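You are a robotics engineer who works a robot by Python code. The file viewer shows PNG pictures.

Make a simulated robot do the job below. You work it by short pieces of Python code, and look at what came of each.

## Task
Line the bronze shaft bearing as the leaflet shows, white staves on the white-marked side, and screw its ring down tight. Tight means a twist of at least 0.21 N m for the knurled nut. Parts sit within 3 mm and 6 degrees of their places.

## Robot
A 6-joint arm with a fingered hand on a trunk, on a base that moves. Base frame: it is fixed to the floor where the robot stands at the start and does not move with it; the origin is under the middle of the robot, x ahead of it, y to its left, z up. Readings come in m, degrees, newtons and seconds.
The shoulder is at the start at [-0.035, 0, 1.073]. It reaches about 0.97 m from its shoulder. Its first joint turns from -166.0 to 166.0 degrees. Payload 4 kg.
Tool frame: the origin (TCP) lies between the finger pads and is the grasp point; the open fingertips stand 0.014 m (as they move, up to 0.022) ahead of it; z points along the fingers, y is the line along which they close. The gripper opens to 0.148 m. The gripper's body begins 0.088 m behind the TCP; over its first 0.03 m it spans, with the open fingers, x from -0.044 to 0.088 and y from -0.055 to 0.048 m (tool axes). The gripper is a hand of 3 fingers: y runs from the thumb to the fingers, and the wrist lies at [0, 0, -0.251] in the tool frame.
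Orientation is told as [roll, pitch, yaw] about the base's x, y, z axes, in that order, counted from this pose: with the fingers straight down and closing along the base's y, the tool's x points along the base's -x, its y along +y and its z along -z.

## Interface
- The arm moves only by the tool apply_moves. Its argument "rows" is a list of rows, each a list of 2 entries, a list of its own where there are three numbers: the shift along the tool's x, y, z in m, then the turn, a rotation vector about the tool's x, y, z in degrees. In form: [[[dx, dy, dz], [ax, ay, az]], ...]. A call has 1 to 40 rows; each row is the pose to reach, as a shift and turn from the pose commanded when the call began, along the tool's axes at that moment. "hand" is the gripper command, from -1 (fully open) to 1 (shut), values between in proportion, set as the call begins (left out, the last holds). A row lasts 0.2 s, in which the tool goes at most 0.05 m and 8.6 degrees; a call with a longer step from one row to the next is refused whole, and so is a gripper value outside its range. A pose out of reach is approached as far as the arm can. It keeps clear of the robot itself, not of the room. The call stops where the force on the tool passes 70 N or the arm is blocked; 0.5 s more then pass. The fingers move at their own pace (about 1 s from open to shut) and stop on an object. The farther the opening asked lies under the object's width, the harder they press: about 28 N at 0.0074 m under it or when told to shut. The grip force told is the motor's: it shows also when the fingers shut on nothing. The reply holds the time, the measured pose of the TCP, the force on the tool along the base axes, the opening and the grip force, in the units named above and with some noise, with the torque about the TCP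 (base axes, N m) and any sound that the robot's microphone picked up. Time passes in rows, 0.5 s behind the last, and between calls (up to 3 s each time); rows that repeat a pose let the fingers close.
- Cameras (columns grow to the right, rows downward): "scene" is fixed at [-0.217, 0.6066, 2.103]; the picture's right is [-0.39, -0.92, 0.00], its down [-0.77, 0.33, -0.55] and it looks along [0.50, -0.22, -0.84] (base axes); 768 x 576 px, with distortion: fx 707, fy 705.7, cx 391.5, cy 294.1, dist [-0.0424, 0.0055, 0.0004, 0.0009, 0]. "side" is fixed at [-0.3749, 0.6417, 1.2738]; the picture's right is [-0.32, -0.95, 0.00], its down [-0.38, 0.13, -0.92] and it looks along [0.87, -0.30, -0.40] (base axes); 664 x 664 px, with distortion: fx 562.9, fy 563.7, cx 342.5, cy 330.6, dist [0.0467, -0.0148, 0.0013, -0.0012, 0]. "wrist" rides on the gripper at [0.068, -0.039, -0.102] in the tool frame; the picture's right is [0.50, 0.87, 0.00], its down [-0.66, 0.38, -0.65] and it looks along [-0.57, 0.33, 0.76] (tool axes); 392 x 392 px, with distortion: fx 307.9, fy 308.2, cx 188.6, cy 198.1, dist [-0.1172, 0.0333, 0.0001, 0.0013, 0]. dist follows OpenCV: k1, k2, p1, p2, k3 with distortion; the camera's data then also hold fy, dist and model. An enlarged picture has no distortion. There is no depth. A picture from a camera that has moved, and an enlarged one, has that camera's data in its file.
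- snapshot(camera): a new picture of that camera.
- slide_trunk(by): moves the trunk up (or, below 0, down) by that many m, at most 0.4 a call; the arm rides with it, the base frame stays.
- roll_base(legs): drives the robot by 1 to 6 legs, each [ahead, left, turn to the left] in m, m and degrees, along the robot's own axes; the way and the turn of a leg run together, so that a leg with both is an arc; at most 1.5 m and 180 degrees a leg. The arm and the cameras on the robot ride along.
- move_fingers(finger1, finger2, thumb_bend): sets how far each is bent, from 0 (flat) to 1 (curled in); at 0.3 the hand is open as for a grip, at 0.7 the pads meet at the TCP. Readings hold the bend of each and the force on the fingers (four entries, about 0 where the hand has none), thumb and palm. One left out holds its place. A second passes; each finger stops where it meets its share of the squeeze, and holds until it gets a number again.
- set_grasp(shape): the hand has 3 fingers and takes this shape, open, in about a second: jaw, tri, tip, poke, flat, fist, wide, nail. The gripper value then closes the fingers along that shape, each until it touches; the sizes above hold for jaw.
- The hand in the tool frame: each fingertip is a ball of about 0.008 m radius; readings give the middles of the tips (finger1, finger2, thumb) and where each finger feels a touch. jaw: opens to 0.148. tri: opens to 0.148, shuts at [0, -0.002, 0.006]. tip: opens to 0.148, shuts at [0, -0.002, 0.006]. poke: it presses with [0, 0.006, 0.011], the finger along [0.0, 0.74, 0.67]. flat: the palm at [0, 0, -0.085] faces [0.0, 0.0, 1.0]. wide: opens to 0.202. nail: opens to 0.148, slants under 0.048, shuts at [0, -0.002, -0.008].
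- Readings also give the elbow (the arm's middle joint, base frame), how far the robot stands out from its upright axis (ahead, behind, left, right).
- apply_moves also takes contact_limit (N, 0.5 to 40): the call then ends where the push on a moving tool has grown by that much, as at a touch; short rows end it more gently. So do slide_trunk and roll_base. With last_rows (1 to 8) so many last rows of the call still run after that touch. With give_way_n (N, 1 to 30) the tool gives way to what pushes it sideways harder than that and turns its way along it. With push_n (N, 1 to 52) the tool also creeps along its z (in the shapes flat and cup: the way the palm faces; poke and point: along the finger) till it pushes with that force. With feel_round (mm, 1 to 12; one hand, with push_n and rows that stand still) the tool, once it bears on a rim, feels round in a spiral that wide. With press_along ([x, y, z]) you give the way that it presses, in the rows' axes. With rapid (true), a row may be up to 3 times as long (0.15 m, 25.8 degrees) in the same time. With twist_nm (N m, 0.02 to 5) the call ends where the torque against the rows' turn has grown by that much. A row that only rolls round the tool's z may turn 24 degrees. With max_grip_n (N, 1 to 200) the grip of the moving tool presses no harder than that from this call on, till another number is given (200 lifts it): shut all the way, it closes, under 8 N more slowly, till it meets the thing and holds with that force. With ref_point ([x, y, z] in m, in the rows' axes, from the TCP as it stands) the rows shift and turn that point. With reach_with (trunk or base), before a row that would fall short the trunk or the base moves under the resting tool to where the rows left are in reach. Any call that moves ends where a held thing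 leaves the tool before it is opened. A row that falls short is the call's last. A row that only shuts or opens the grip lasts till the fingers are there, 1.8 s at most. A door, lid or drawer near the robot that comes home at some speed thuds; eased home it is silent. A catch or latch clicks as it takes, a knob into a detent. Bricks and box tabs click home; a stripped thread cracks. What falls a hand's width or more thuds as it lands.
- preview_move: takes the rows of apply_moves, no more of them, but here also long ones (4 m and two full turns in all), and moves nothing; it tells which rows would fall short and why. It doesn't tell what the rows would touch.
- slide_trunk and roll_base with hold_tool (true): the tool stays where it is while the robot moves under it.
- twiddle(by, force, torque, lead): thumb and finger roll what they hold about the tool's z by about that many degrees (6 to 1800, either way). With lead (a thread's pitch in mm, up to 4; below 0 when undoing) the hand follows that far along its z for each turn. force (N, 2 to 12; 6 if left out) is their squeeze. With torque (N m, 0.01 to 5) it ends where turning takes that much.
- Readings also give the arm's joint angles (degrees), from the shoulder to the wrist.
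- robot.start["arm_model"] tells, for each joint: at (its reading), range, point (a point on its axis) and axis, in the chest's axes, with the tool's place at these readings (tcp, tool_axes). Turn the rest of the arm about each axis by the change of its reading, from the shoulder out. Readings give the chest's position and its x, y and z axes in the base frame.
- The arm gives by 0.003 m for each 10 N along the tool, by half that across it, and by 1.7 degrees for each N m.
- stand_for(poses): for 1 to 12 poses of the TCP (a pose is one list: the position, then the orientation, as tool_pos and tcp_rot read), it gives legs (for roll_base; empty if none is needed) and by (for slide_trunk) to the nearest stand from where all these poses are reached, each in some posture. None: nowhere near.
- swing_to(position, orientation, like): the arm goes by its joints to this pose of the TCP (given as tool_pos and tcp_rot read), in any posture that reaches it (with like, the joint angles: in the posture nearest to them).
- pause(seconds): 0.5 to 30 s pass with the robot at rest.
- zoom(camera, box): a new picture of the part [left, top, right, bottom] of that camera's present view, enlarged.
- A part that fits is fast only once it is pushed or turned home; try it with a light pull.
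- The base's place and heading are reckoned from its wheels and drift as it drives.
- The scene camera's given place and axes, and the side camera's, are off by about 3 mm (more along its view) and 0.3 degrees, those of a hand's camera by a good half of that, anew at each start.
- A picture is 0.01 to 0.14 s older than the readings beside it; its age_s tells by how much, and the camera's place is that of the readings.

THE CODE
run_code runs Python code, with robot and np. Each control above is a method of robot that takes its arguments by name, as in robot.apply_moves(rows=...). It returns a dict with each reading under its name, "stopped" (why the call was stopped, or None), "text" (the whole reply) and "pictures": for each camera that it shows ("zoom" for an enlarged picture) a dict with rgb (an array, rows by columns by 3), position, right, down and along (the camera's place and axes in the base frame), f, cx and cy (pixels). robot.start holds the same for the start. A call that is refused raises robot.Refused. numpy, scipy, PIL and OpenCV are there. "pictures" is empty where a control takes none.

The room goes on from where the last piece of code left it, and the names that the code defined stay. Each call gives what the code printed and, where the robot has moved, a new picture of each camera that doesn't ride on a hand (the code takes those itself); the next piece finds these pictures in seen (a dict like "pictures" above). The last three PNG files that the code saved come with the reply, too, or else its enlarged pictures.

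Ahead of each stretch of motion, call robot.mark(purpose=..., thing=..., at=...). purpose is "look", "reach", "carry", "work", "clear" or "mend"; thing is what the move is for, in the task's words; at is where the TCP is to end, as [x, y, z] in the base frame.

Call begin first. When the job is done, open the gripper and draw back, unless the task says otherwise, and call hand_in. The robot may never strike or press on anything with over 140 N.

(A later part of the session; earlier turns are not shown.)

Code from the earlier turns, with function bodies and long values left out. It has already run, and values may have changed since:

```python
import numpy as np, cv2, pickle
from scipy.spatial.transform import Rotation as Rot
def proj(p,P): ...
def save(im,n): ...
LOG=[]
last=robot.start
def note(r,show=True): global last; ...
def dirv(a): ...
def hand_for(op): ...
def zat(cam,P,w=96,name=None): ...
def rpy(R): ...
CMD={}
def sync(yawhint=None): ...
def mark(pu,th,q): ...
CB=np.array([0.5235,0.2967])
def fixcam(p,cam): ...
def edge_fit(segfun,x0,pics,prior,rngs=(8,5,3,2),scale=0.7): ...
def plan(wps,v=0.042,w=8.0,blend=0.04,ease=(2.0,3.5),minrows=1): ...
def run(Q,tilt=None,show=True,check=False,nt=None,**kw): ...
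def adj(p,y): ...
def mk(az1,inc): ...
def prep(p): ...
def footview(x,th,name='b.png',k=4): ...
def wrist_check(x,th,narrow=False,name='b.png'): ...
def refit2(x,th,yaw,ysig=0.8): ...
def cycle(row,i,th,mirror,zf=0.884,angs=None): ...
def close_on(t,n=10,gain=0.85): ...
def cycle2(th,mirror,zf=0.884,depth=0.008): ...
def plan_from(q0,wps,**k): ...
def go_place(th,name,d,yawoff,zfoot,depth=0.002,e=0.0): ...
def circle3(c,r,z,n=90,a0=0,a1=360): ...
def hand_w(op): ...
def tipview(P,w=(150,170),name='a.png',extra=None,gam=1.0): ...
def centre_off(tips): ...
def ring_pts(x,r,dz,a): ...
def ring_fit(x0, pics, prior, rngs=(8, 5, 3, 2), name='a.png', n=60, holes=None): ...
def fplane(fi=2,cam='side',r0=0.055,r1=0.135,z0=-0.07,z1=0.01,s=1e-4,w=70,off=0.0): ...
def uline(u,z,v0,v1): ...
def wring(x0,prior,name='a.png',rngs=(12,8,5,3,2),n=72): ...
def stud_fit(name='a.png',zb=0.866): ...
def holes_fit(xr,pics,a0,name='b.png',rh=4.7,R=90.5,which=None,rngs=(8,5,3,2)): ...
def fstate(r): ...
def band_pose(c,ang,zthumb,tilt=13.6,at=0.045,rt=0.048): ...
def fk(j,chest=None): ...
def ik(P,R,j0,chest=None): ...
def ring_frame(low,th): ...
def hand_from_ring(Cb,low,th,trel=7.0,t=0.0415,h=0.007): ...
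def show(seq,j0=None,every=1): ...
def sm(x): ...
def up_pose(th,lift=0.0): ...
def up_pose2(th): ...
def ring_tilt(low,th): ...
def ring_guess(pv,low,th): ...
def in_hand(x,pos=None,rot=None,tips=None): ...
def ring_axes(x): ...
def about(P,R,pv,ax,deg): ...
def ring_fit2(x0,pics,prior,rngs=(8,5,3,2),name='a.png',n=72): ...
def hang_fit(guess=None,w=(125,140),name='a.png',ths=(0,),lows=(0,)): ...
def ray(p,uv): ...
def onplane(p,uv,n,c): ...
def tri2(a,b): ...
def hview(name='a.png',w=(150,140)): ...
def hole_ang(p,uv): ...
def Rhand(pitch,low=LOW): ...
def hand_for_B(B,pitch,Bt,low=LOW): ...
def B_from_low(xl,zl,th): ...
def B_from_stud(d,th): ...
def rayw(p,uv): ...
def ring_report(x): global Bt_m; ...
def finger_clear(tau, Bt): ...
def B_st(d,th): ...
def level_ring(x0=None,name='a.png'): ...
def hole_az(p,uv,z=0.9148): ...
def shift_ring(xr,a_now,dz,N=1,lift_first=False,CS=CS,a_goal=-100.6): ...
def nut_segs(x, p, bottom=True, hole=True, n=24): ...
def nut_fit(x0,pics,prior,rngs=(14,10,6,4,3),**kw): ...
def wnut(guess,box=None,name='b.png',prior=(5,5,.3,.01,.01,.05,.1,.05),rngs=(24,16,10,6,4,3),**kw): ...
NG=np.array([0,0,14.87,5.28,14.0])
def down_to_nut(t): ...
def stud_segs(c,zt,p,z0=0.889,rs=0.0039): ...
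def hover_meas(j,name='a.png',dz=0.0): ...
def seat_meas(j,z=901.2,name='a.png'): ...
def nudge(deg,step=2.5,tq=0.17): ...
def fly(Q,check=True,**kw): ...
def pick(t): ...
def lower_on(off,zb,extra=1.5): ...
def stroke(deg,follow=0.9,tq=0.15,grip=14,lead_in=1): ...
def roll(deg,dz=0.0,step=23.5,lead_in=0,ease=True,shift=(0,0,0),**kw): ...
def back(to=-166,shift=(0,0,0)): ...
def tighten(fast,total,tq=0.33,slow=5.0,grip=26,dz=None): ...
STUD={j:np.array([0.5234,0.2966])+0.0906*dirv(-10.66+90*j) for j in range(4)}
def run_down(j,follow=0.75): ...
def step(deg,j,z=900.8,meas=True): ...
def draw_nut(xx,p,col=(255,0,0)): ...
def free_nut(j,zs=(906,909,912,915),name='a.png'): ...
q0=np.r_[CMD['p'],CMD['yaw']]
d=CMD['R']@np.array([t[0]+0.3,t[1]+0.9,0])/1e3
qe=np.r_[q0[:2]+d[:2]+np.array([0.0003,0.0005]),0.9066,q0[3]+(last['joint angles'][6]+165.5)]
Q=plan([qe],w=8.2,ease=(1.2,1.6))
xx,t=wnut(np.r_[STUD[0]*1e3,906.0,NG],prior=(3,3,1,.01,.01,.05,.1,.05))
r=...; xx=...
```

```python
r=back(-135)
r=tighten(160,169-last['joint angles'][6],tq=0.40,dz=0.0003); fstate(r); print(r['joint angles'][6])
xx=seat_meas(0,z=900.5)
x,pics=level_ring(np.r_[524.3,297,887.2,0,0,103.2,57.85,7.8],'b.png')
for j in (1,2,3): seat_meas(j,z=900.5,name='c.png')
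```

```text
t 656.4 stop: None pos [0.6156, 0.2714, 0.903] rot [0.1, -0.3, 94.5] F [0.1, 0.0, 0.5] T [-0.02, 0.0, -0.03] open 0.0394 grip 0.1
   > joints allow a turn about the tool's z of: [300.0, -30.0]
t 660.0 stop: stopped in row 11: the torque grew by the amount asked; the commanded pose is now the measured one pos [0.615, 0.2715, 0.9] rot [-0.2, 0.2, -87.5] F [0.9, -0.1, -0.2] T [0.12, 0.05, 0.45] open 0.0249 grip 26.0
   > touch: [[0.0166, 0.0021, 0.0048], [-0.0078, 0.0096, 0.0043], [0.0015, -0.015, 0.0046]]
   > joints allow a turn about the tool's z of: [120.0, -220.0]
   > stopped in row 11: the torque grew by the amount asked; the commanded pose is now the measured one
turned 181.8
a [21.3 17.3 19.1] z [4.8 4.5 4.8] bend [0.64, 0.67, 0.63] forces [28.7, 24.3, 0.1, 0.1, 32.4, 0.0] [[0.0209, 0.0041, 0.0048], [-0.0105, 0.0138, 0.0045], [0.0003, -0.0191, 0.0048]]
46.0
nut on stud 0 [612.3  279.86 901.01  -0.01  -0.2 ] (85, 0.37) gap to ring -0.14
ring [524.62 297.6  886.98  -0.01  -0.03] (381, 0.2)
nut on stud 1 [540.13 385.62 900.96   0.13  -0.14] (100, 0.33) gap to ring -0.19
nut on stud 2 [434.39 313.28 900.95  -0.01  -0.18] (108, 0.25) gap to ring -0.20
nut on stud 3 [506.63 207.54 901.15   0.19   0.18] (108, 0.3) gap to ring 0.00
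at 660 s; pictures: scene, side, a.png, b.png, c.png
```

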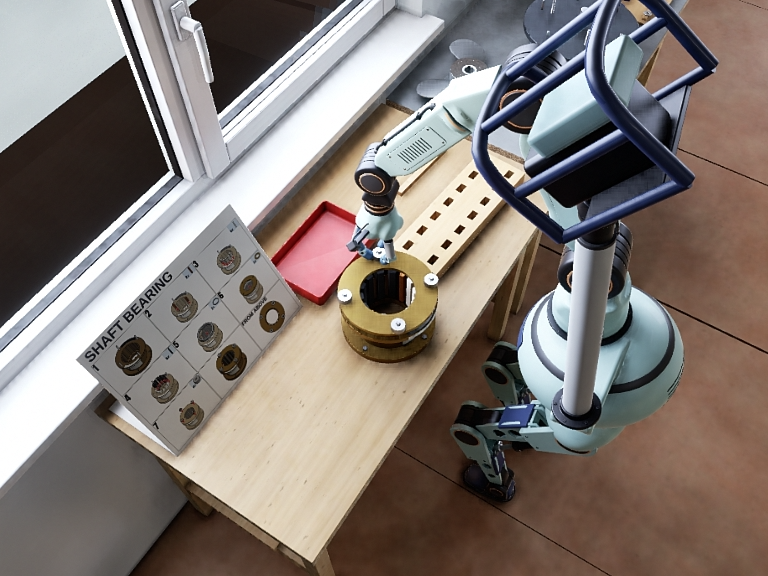

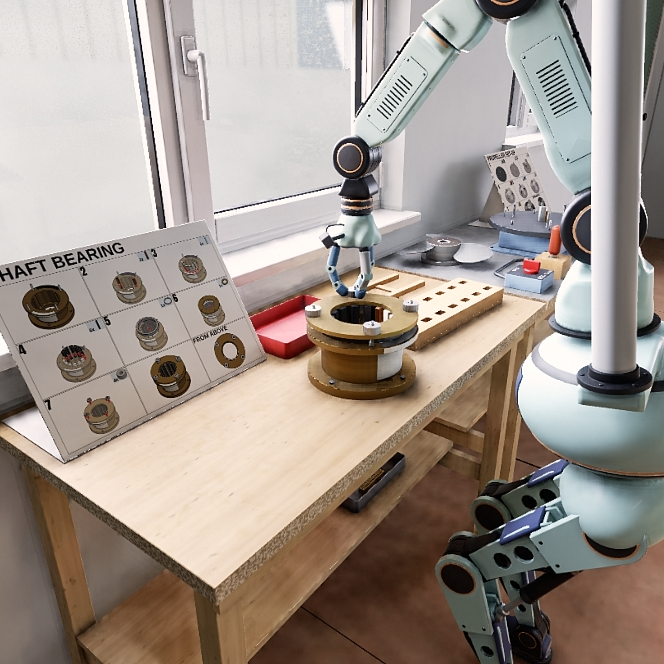

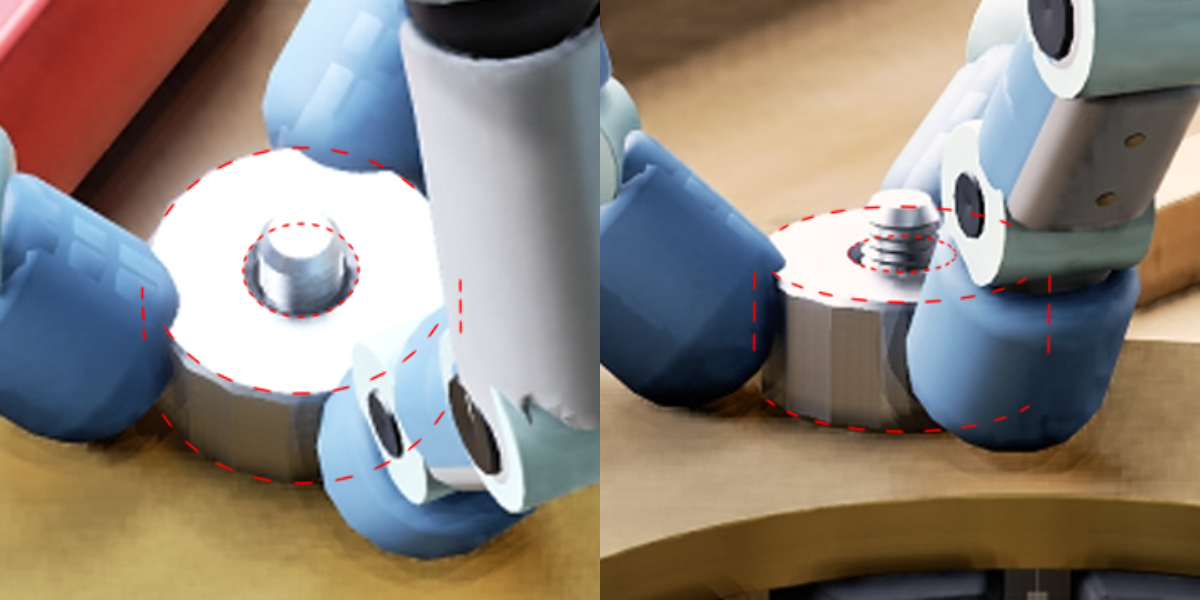

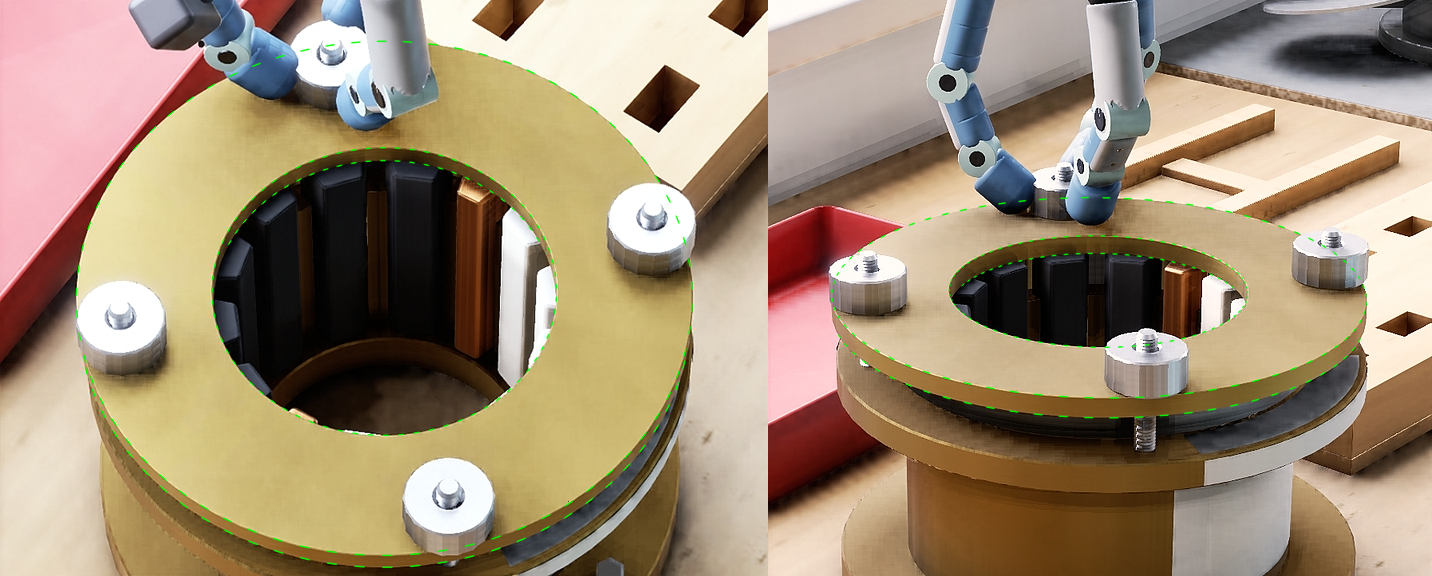

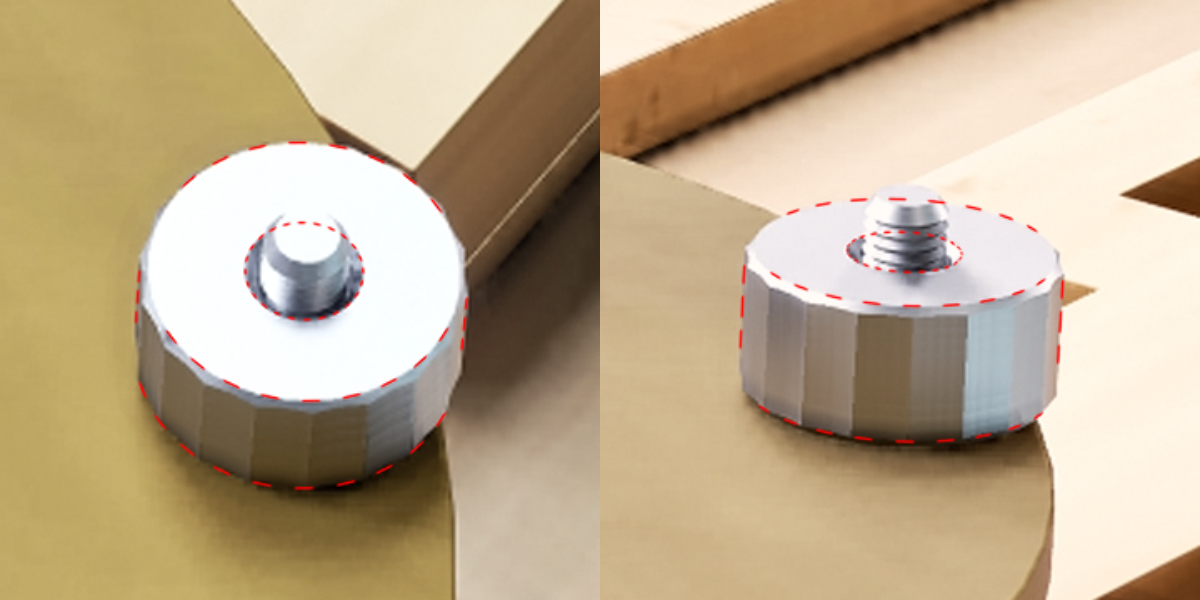

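```python
AX={0:np.array([0.6157,0.2718]),1:np.array([0.5434,0.3790]),2:np.array([0.4363,0.3066]),3:np.array([0.5097,0.1992])}
def goto_nut(j,yaw,z=0.9028):
    CMD['yaw']=CMD['yaw']+((rpy(CMD['R'])[2]-CMD['yaw']+180)%360-180); q0=np.r_[CMD['p'],CMD['yaw']]; qe=np.r_[AX[j],z,yaw]; dy=np.clip(yaw-q0[3],-6,6)
    Q=plan([np.r_[q0[:2],0.940,q0[3]+dy],np.r_[qe[:2],0.940,yaw-dy],qe],v=0.035,w=8.2,blend=[0.014,0.014],ease=(1.6,3.5)); Q=np.vstack([q0,Q])
    mark('reach','knurled nut',qe)
    r=run(Q,hand=hand_for(0.046),check=True,nt=(2,len(Q)-2)); print(r['joint angles'],r['finger forces'])
    return wnut(np.r_[STUD[j]*1e3,900.6,NG],prior=(3,3,1,.01,.01,.05,.1,.05))
xx,t=goto_nut(3,-45)
```

```text
t 662.9 stop: None pos [0.5095, 0.1988, 0.9018] rot [0.0, 0.0, -45.2] F [0.4, -0.6, -0.4] T [-0.01, -0.02, -0.01] open 0.0454 grip 0.1
   > joints allow a turn about the tool's z of: [160.0, -180.0]
[-15.1, -0.9, 0.0, 142.0, -5.1, 29.6, 12.5] [0.0, 0.0, 0.0, 0.0, 0.0, 0.0]
wrist nut [504.09 209.61 900.52   0.    -0.  ] (51, 0.14) in tool [3.93 0.48 2.78]
at 663 s; pictures: scene, side, b.png
```

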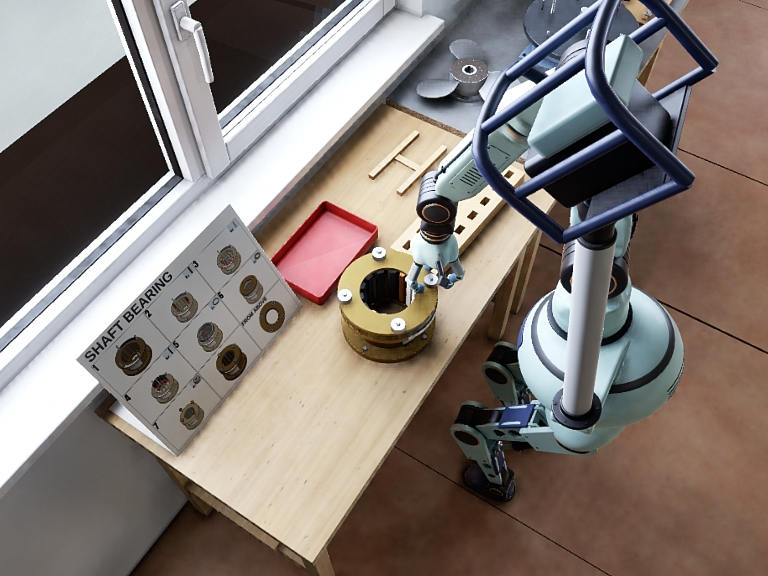

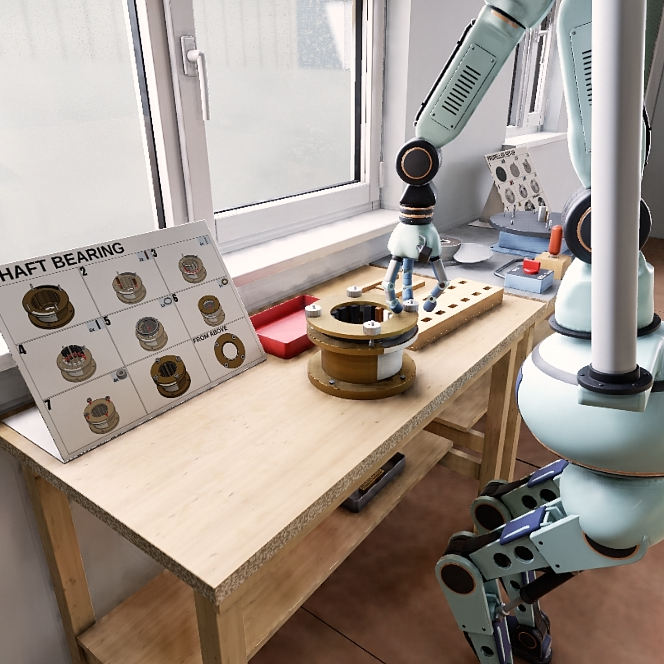

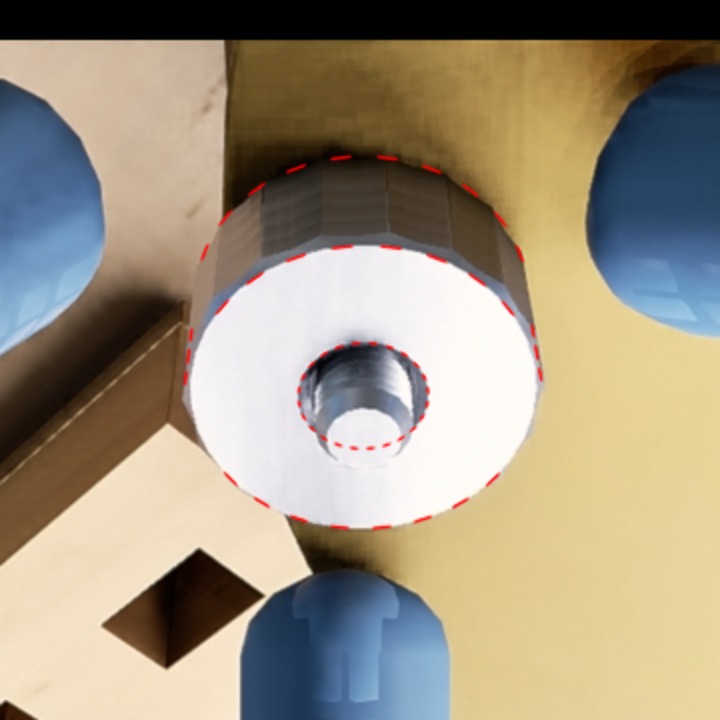

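```python
def grip_on(t):
    d=[float((t[0]+0.3)/1e3),float((t[1]+0.9)/1e3),float((t[2]-2.4)/1e3)]
    r=note(robot.apply_moves(rows=[[d,[0,0,0]],[d,[0,0,0]],[d,[0,0,0]]],hand=1.0,max_grip_n=27)); sync(); fstate(r); return r
mark('work','knurled nut',CMD['p'])
r=grip_on(t)
for k in range(9):
    r=step(12 if abs(r['ft_torque'][2])<0.15 else 7,3)
    if r['ft_torque'][2]>0.36 or r['stopped']: break
xx=seat_meas(3,z=900.5)
```

```text
t 664.0 stop: None pos [0.5076, 0.2027, 0.9022] rot [0.1, 0.0, -45.2] F [-0.7, -1.0, 0.2] T [-0.01, -0.01, -0.02] open 0.0267 grip 0.0
   > mean force: [-0.46, -0.55, 0.34]
   > touch: [-, [-0.0131, 0.0082, 0.0057], [-0.0027, -0.0153, 0.0064]]
   > joints allow a turn about the tool's z of: [160.0, -180.0]
a [21.3 22.5 21.7] z [5.9 5.  5.9] bend [0.63, 0.62, 0.63] forces [0.1, 1.0, 0.0, 0.0, 1.0, 0.1] [[0.018, 0.0113, 0.0059], [-0.0196, 0.0111, 0.005], [0.0002, -0.0217, 0.0059]]
j6 25.4 Tz 0.15 F [-0.8, 0.7, -1.5] tip az [ 21. 143. -90.] []
j6 31.9 Tz 0.38 F [-1.1, -0.2, -2.8] tip az [ 17. 140. -90.] []
nut on stud 3 [506.64 207.49 901.12  -0.18   0.12] (71, 0.24) gap to ring -0.03
at 667 s; pictures: scene, side, a.png
```

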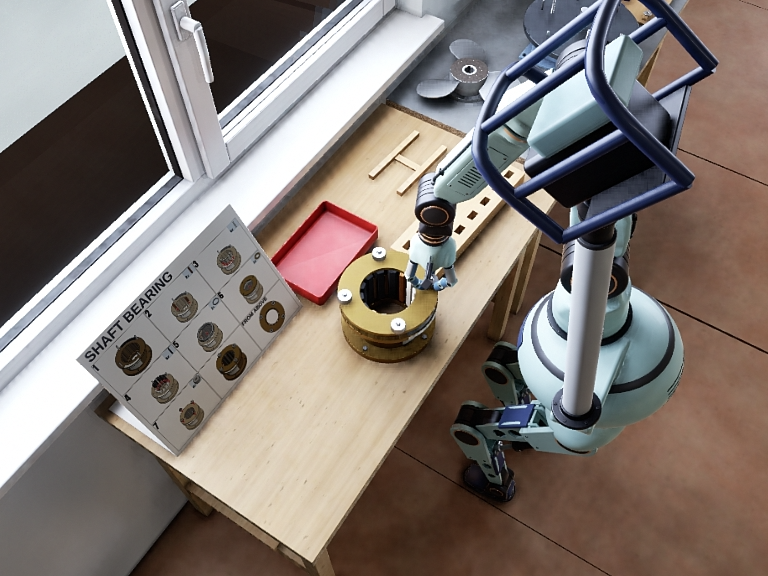

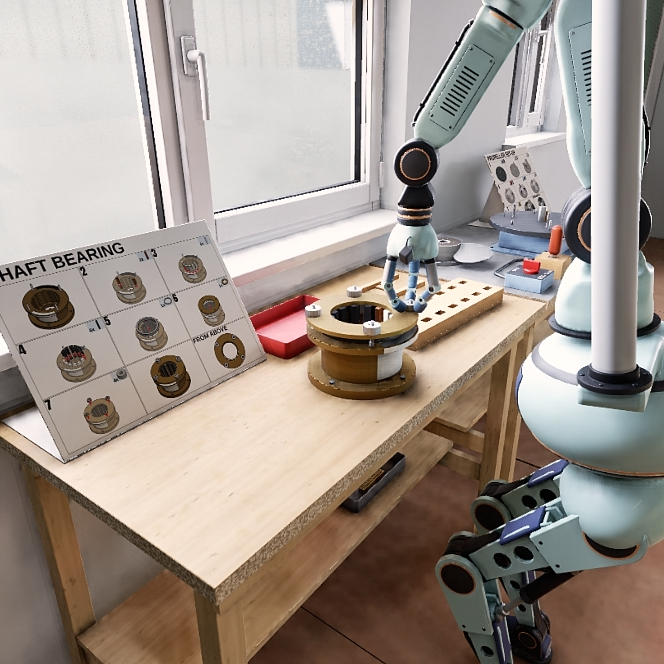

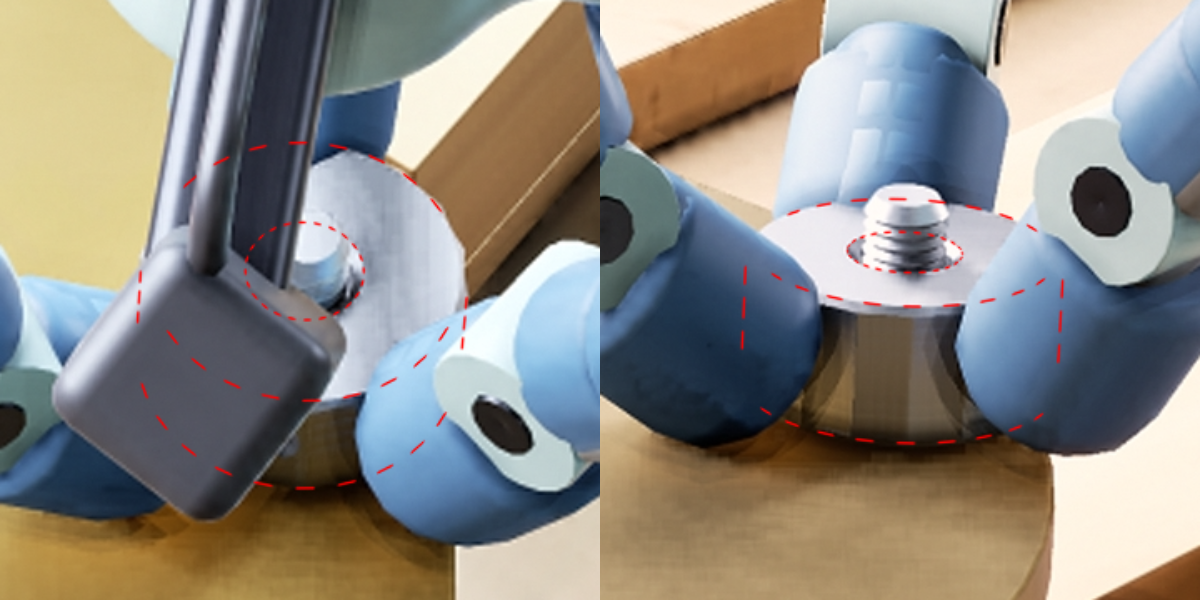

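```python
x2=seat_meas(2,z=900.5,name='a.png'); x0=seat_meas(0,z=900.5,name='b.png'); x1=seat_meas(1,z=900.5,name='c.png')
```

```text
nut on stud 2 [434.41 313.27 901.04  -0.08  -0.11] (103, 0.29) gap to ring -0.11
nut on stud 0 [612.3  279.89 901.09   0.02   0.01] (100, 0.35) gap to ring -0.06
nut on stud 1 [540.14 385.61 901.08   0.11  -0.11] (100, 0.31) gap to ring -0.07
at 667 s; pictures: a.png, b.png, c.png
```

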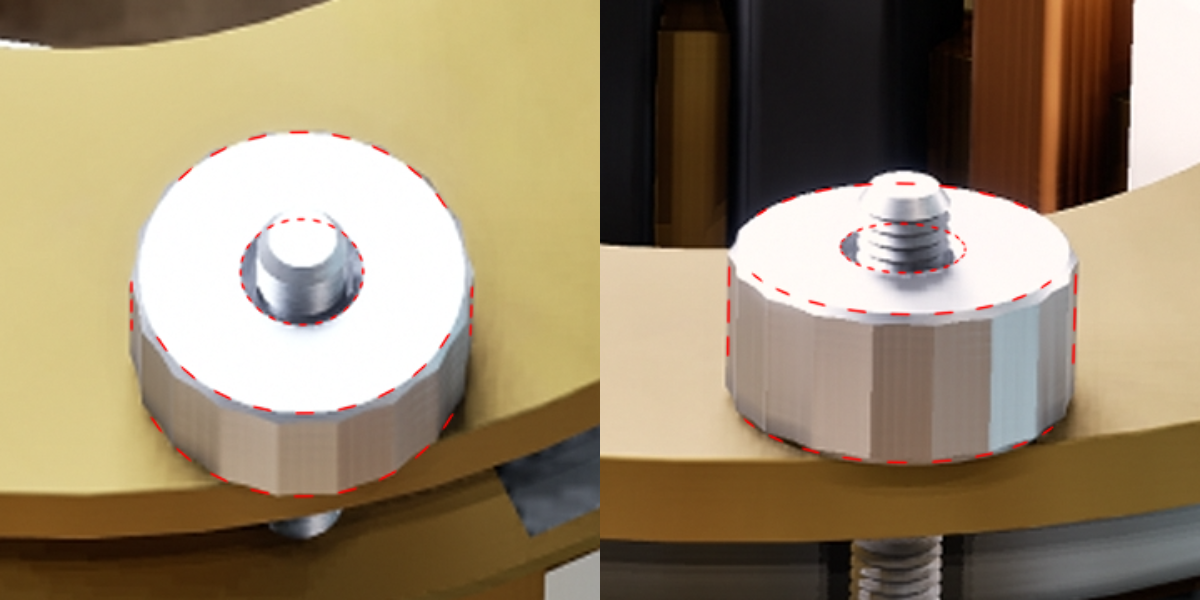

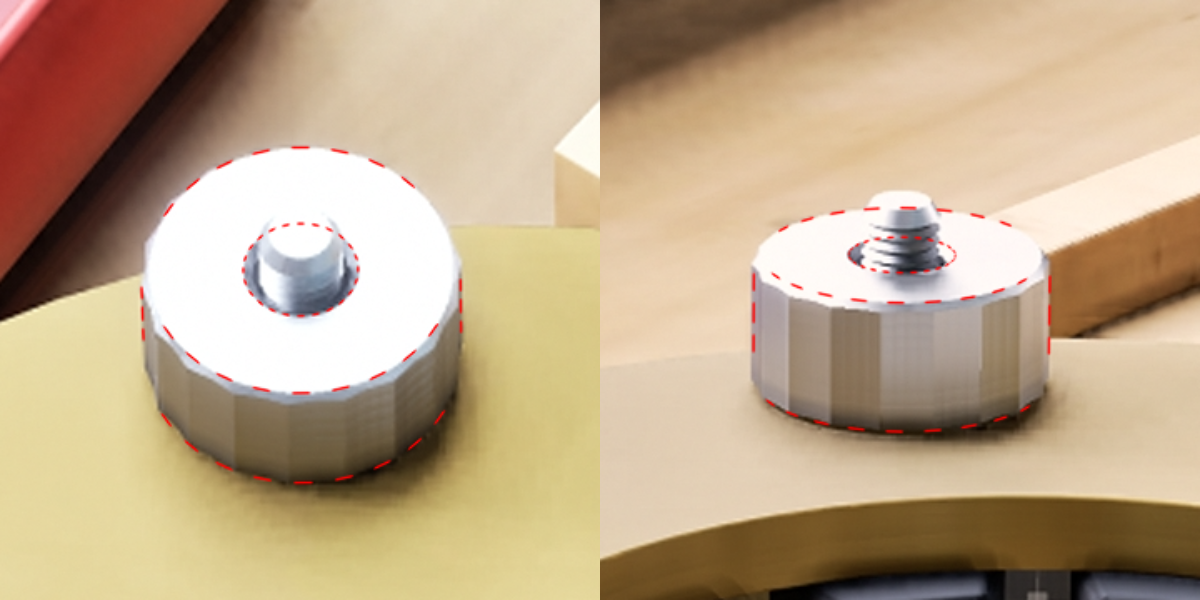

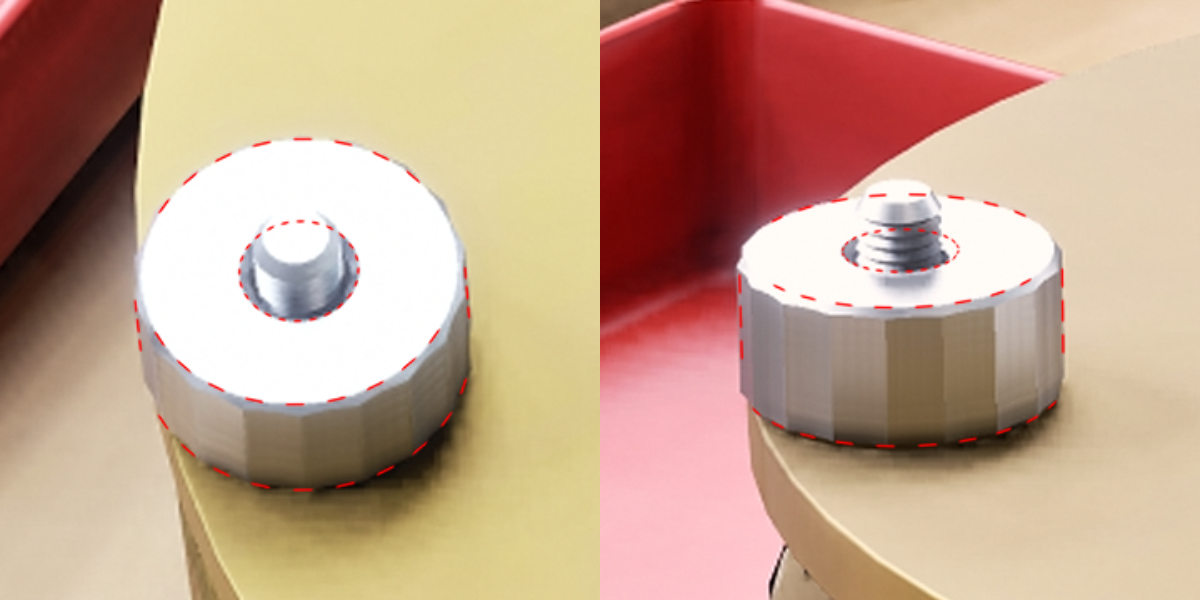

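```python
def facet_pic(j,name):
    p=fixcam(zat('side',np.r_[STUD[j],0.895],40),'side'); u,v=proj(p,np.r_[STUD[j],0.891]).astype(int); return p['rgb'][v-110:v+70,u-170:u+170]
ims=[facet_pic(3,'')]
for k in range(3):
    r=step(4,3); ims.append(facet_pic(3,''))
    if r['ft_torque'][2]>0.50 or r['stopped']: break
save(cv2.resize(np.vstack(ims),None,fx=1.6,fy=1.6),'a.png'); print(r['finger forces'])
```

```text
j6 35.8 Tz 0.46 F [-1.8, 0.6, -2.4] tip az [ 17. 137. -90.] []
j6 39.2 Tz 0.64 F [-1.0, 1.4, -2.6] tip az [ 13. 137. -90.] []
[28.7, 27.8, 0.1, 0.1, 25.3, 0.1]
at 668 s; pictures: scene, side, a.png
```

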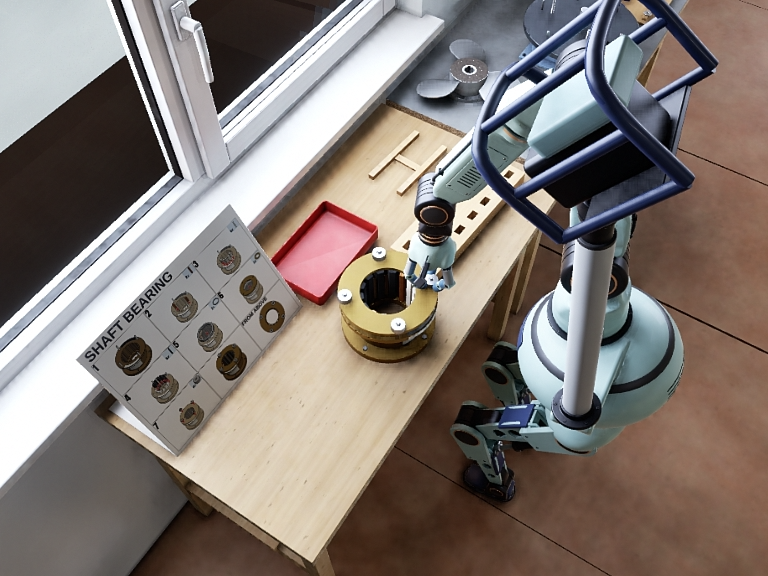

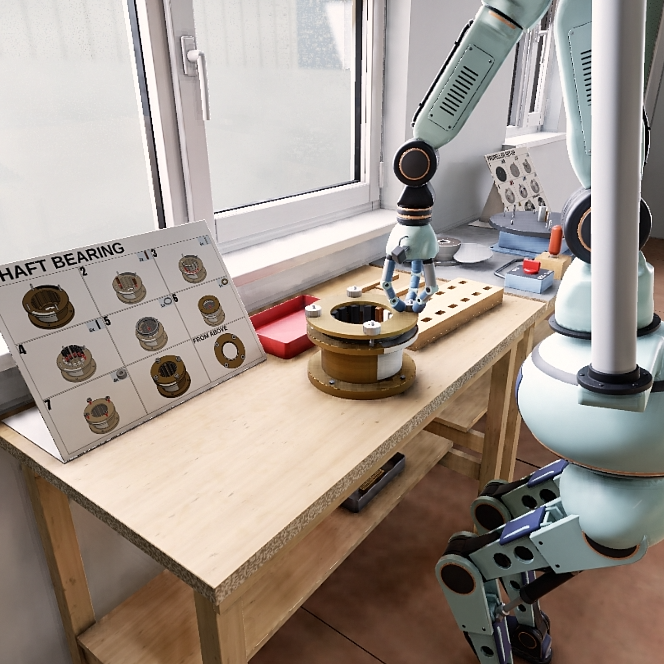

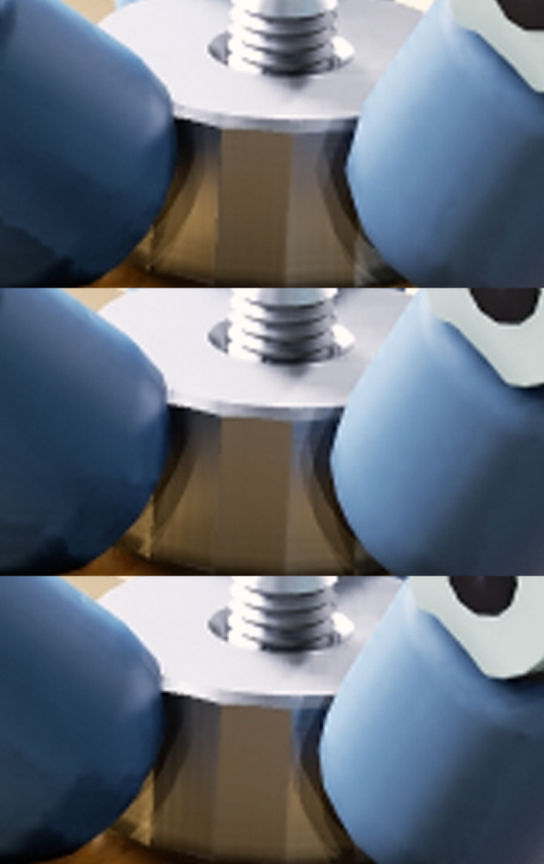

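```python
AX[1]=np.array([0.5425,0.3815])
xx,t=goto_nut(1,-50)
im0=facet_pic(1,'')
```

```text
t 671.8 stop: None pos [0.5417, 0.3821, 0.9031] rot [-0.2, -0.2, -50.2] F [0.5, 0.4, 0.5] T [0.0, 0.03, -0.03] open 0.0448 grip 0.1
   > joints allow a turn about the tool's z of: [140.0, -200.0]
[-25.8, 19.1, 0.0, 109.7, -6.2, 42.7, 28.3] [0.1, 0.1, 0.1, 0.0, 0.0, 0.0]
wrist nut [537.02 387.98 899.71   0.    -0.  ] (49, 0.17) in tool [ 0.13 -1.69  3.59]
at 672 s; pictures: scene, side, b.png
```

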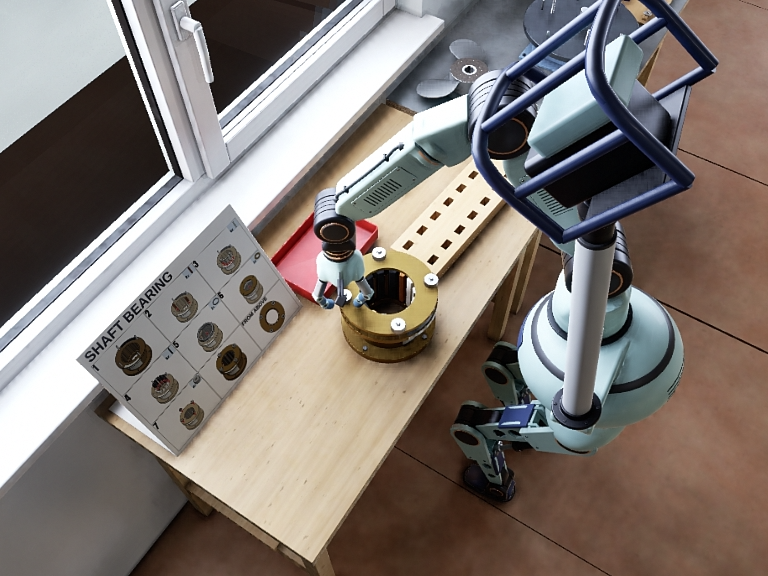

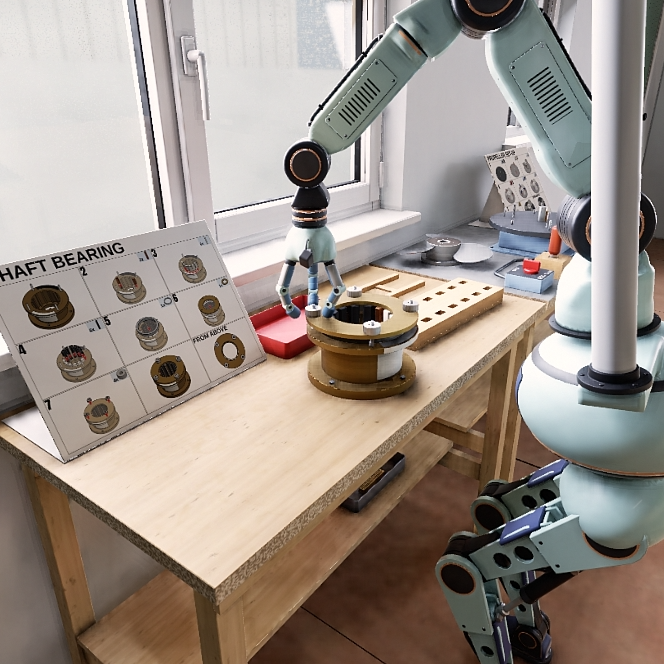

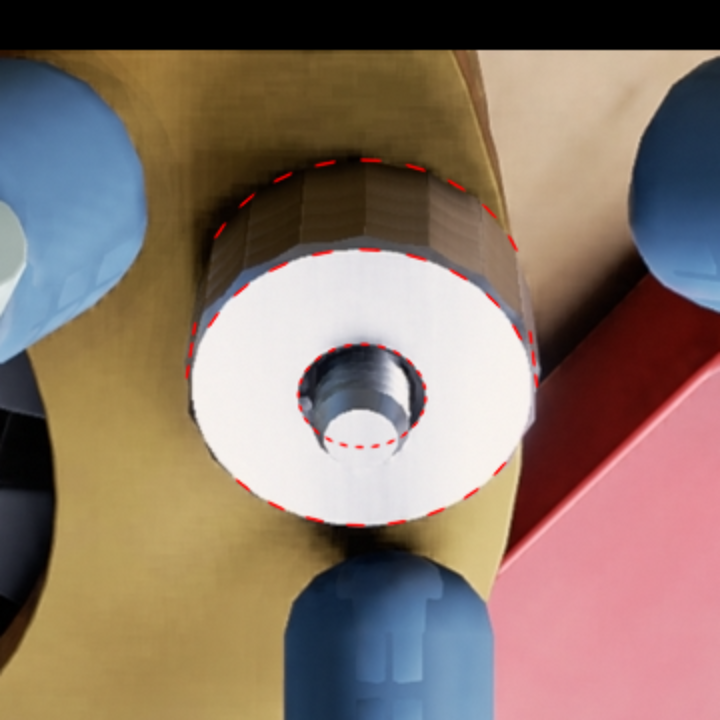

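```python
mark('work','knurled nut',CMD['p'])
d=[float((t[0]+0.3)/1e3),float((t[1]+0.9)/1e3),0.0005]
r=note(robot.apply_moves(rows=[[d,[0,0,0]]]*8,hand=1.0,max_grip_n=27)); sync(); fstate(r)
ims=[im0,facet_pic(1,'')]
for k in range(10):
    r=step(6 if abs(r['ft_torque'][2])<0.2 else 4,1); ims.append(facet_pic(1,''))
    if r['ft_torque'][2]>0.42 or r['stopped']: break
save(np.vstack(ims[:2]+ims[2:][-4:]),'a.png'); print(r['finger forces'])
```

```text
t 673.7 stop: None pos [0.5405, 0.3816, 0.9021] rot [-0.3, -0.2, -50.2] F [-2.8, -0.2, 0.0] T [-0.02, -0.01, -0.01] open 0.0217 grip 26.7
   > mean force: [-1.37, 0.19, 0.07]
   > touch: [[0.0101, 0.0068, 0.0049], [-0.0138, 0.0078, 0.0063], [-0.0006, -0.0133, 0.0067]]
   > joints allow a turn about the tool's z of: [140.0, -200.0]
a [16.9 21.1 17.9] z [4.8 5.8 5.9] bend [0.65, 0.63, 0.64] forces [22.0, 25.1, 0.1, 0.0, 26.4, 0.0] [[0.0148, 0.0082, 0.0048], [-0.0184, 0.0103, 0.0058], [0.0002, -0.0179, 0.0059]]
j6 34.2 Tz 0.20 F [-0.1, -2.3, -3.4] tip az [ 24. 143. -89.] []
j6 37.6 Tz 0.35 F [-0.4, -2.1, -0.4] tip az [ 19. 143. -89.] []
j6 41.5 Tz 0.47 F [-0.7, -0.1, 0.2] tip az [ 18. 142. -91.] []
[26.7, 27.4, 0.0, 0.0, 25.4, 0.1]
at 677 s; pictures: scene, side, a.png
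```

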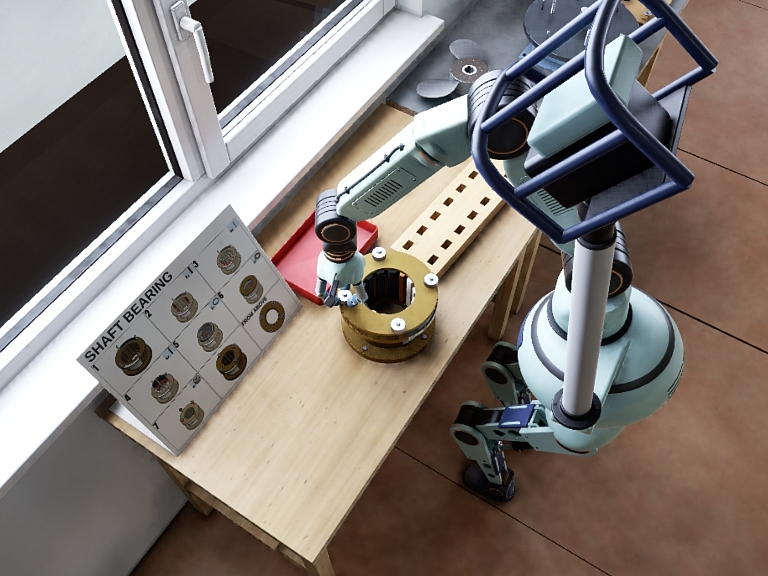

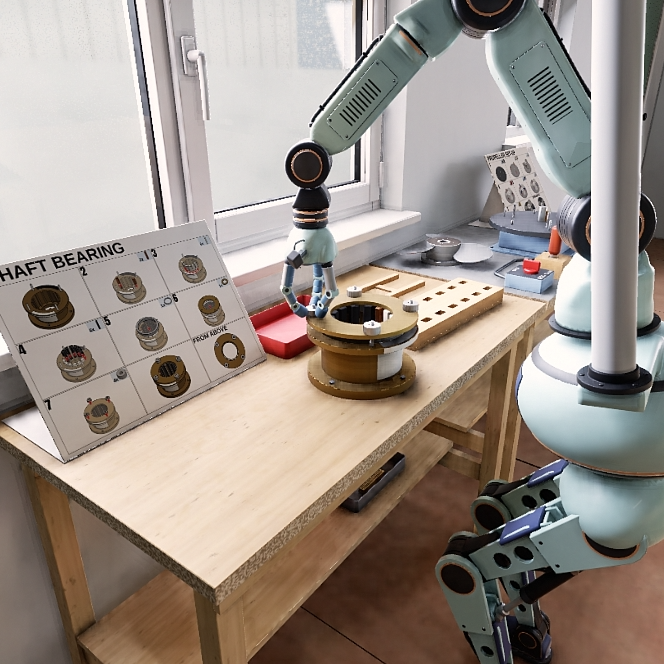

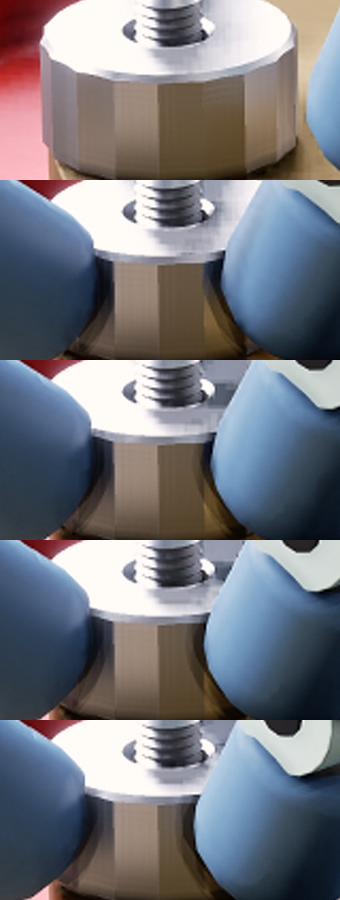

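```python
def heights():
    import io,contextlib
    with contextlib.redirect_stdout(io.StringIO()):
        x,pics=level_ring(np.r_[524.5,297.5,887.1,0,0,103.2,57.85,7.8],None); z=[seat_meas(j,z=900.6,name='d.png')[2] for j in range(4)]
    print('t',last['time_s'],'ring',np.round(x[:5],2),'nuts',np.round(z,2)); return x
heights()
CMD['yaw']=rpy(CMD['R'])[2]; q0=np.r_[CMD['p'],CMD['yaw']]
qe=np.array([0.66,0.20,1.06,q0[3]+20])
Q=plan([q0+np.array([0,0,0.10,3]),qe],v=0.04,blend=0.045,ease=(1.6,3.5)); Q=np.vstack([q0,Q]); print(len(Q))
mark('clear','bronze shaft bearing',qe)
r=run(Q,hand=hand_for(0.075),check=True,nt=(2,len(Q))); fstate(r)
heights()
```

```text
t 677.1 ring [524.65 297.58 886.96  -0.02  -0.01] nuts [901.02 900.93 900.96 901.11]
12
t 681.4 stop: None pos [0.6605, 0.2007, 1.0599] rot [0.0, -0.1, -44.2] F [0.7, -0.8, -0.2] T [0.02, -0.03, -0.01] open 0.0756 grip 0.0
   > joints allow a turn about the tool's z of: [180.0, -160.0]
a [45.1 45.8 46.2] z [6.2 6.1 6.5] bend [0.5, 0.5, 0.49] forces [0.0, 0.0, 0.1, 0.0, 0.1, 0.0] [[0.0389, 0.0229, 0.0062], [-0.0394, 0.0234, 0.0061], [0.0003, -0.0462, 0.0065]]
t 681.4 ring [524.64 297.58 887.06   0.01   0.  ] nuts [901.08 901.07 901.04 901.11]
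at 681 s; pictures: scene, side, d.png
```

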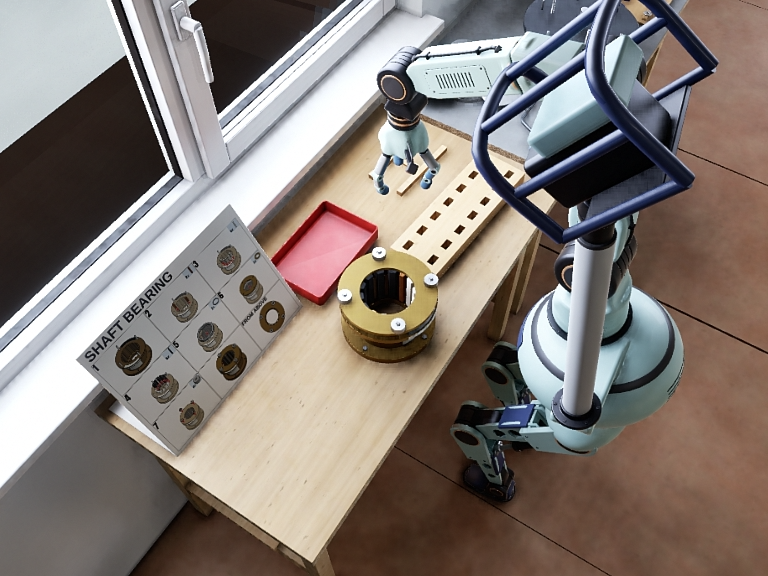

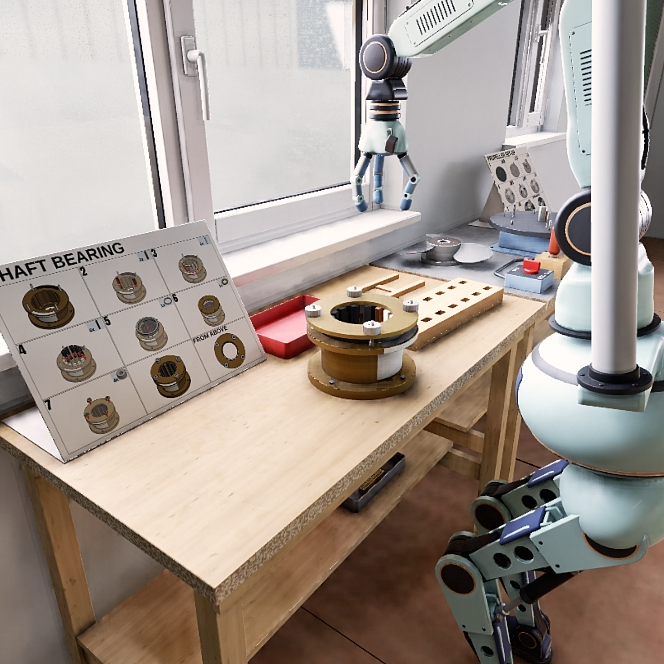

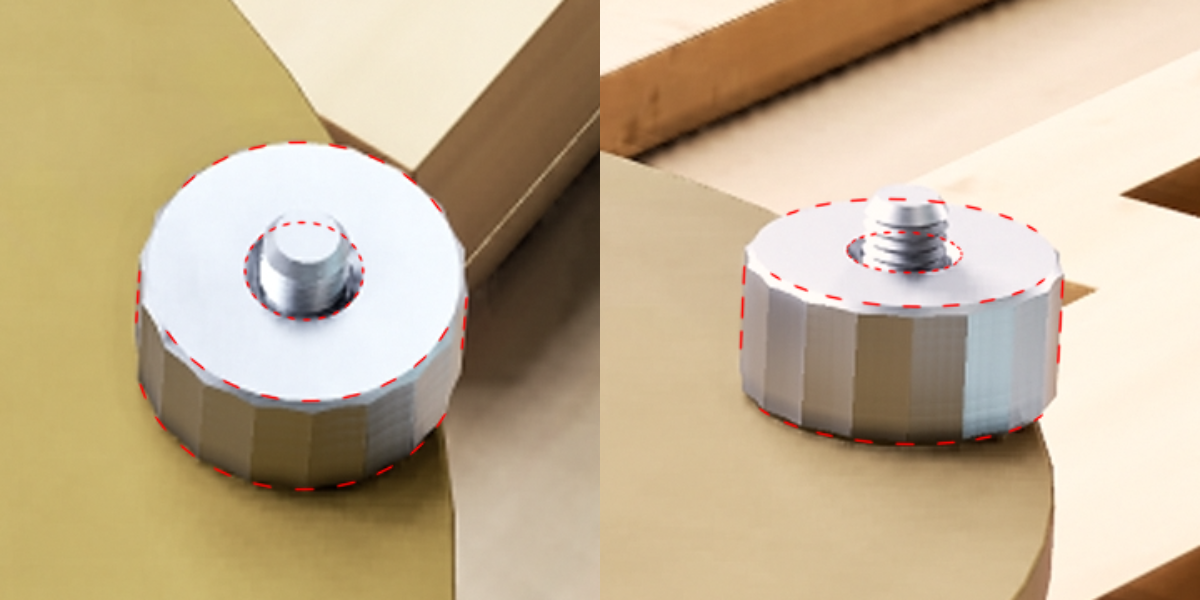

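```python
pics=[fixcam(zat(c,np.r_[CB,0.86],w_),c) for c,w_ in (('scene',125),('side',135))]
def sp_segs(x,k):
    p=pics[k]; v=np.array(p['position'])[:2]-CB; az=np.degrees(np.arctan2(v[1],v[0])); A=az+np.arange(-80,80,5.); S=[]
    for a in A: S.append([np.r_[x[:2]/1e3+0.082*dirv(a+1),x[2]/1e3],np.r_[x[:2]/1e3+0.082*dirv(a+4),x[2]/1e3]])
    return proj(p,np.array(S))
xs,M,inf=edge_fit(lambda x,k:sp_segs(x,1),[522.9,296.6,861.0],[pics[1]],[3,3,.1],rngs=(10,6,4,3)); print('spacer',np.round(xs,2),inf)
im=pics[1]['rgb'].copy()
for a,b in sp_segs(xs,1): cv2.line(im,tuple(np.round(a*16).astype(int)),tuple(np.round(b*16).astype(int)),(255,0,0),1,cv2.LINE_AA,4)
save(np.hstack([pics[0]['rgb'],im[44:620]]),'a.png')
p=zat('scene',np.r_[CB,0.87],66); save((255*(p['rgb']/255.)**0.7).astype(np.uint8),'b.png')
s0=robot.start['pictures']['scene']['rgb']; s1=robot.snapshot(camera='scene')['pictures']['scene']['rgb']; save(np.hstack([s0,s1]),'c.png')
print([ (l['time_s'],[x for x in l['text'].split('\n') if 'sound' in x.lower()]) for l in LOG if 'sound' in l['text'].lower()])
```

```text
spacer [524.55 296.84 861.01] (23, 0.31)
[]
at 681 s; pictures: a.png, b.png, c.png
```

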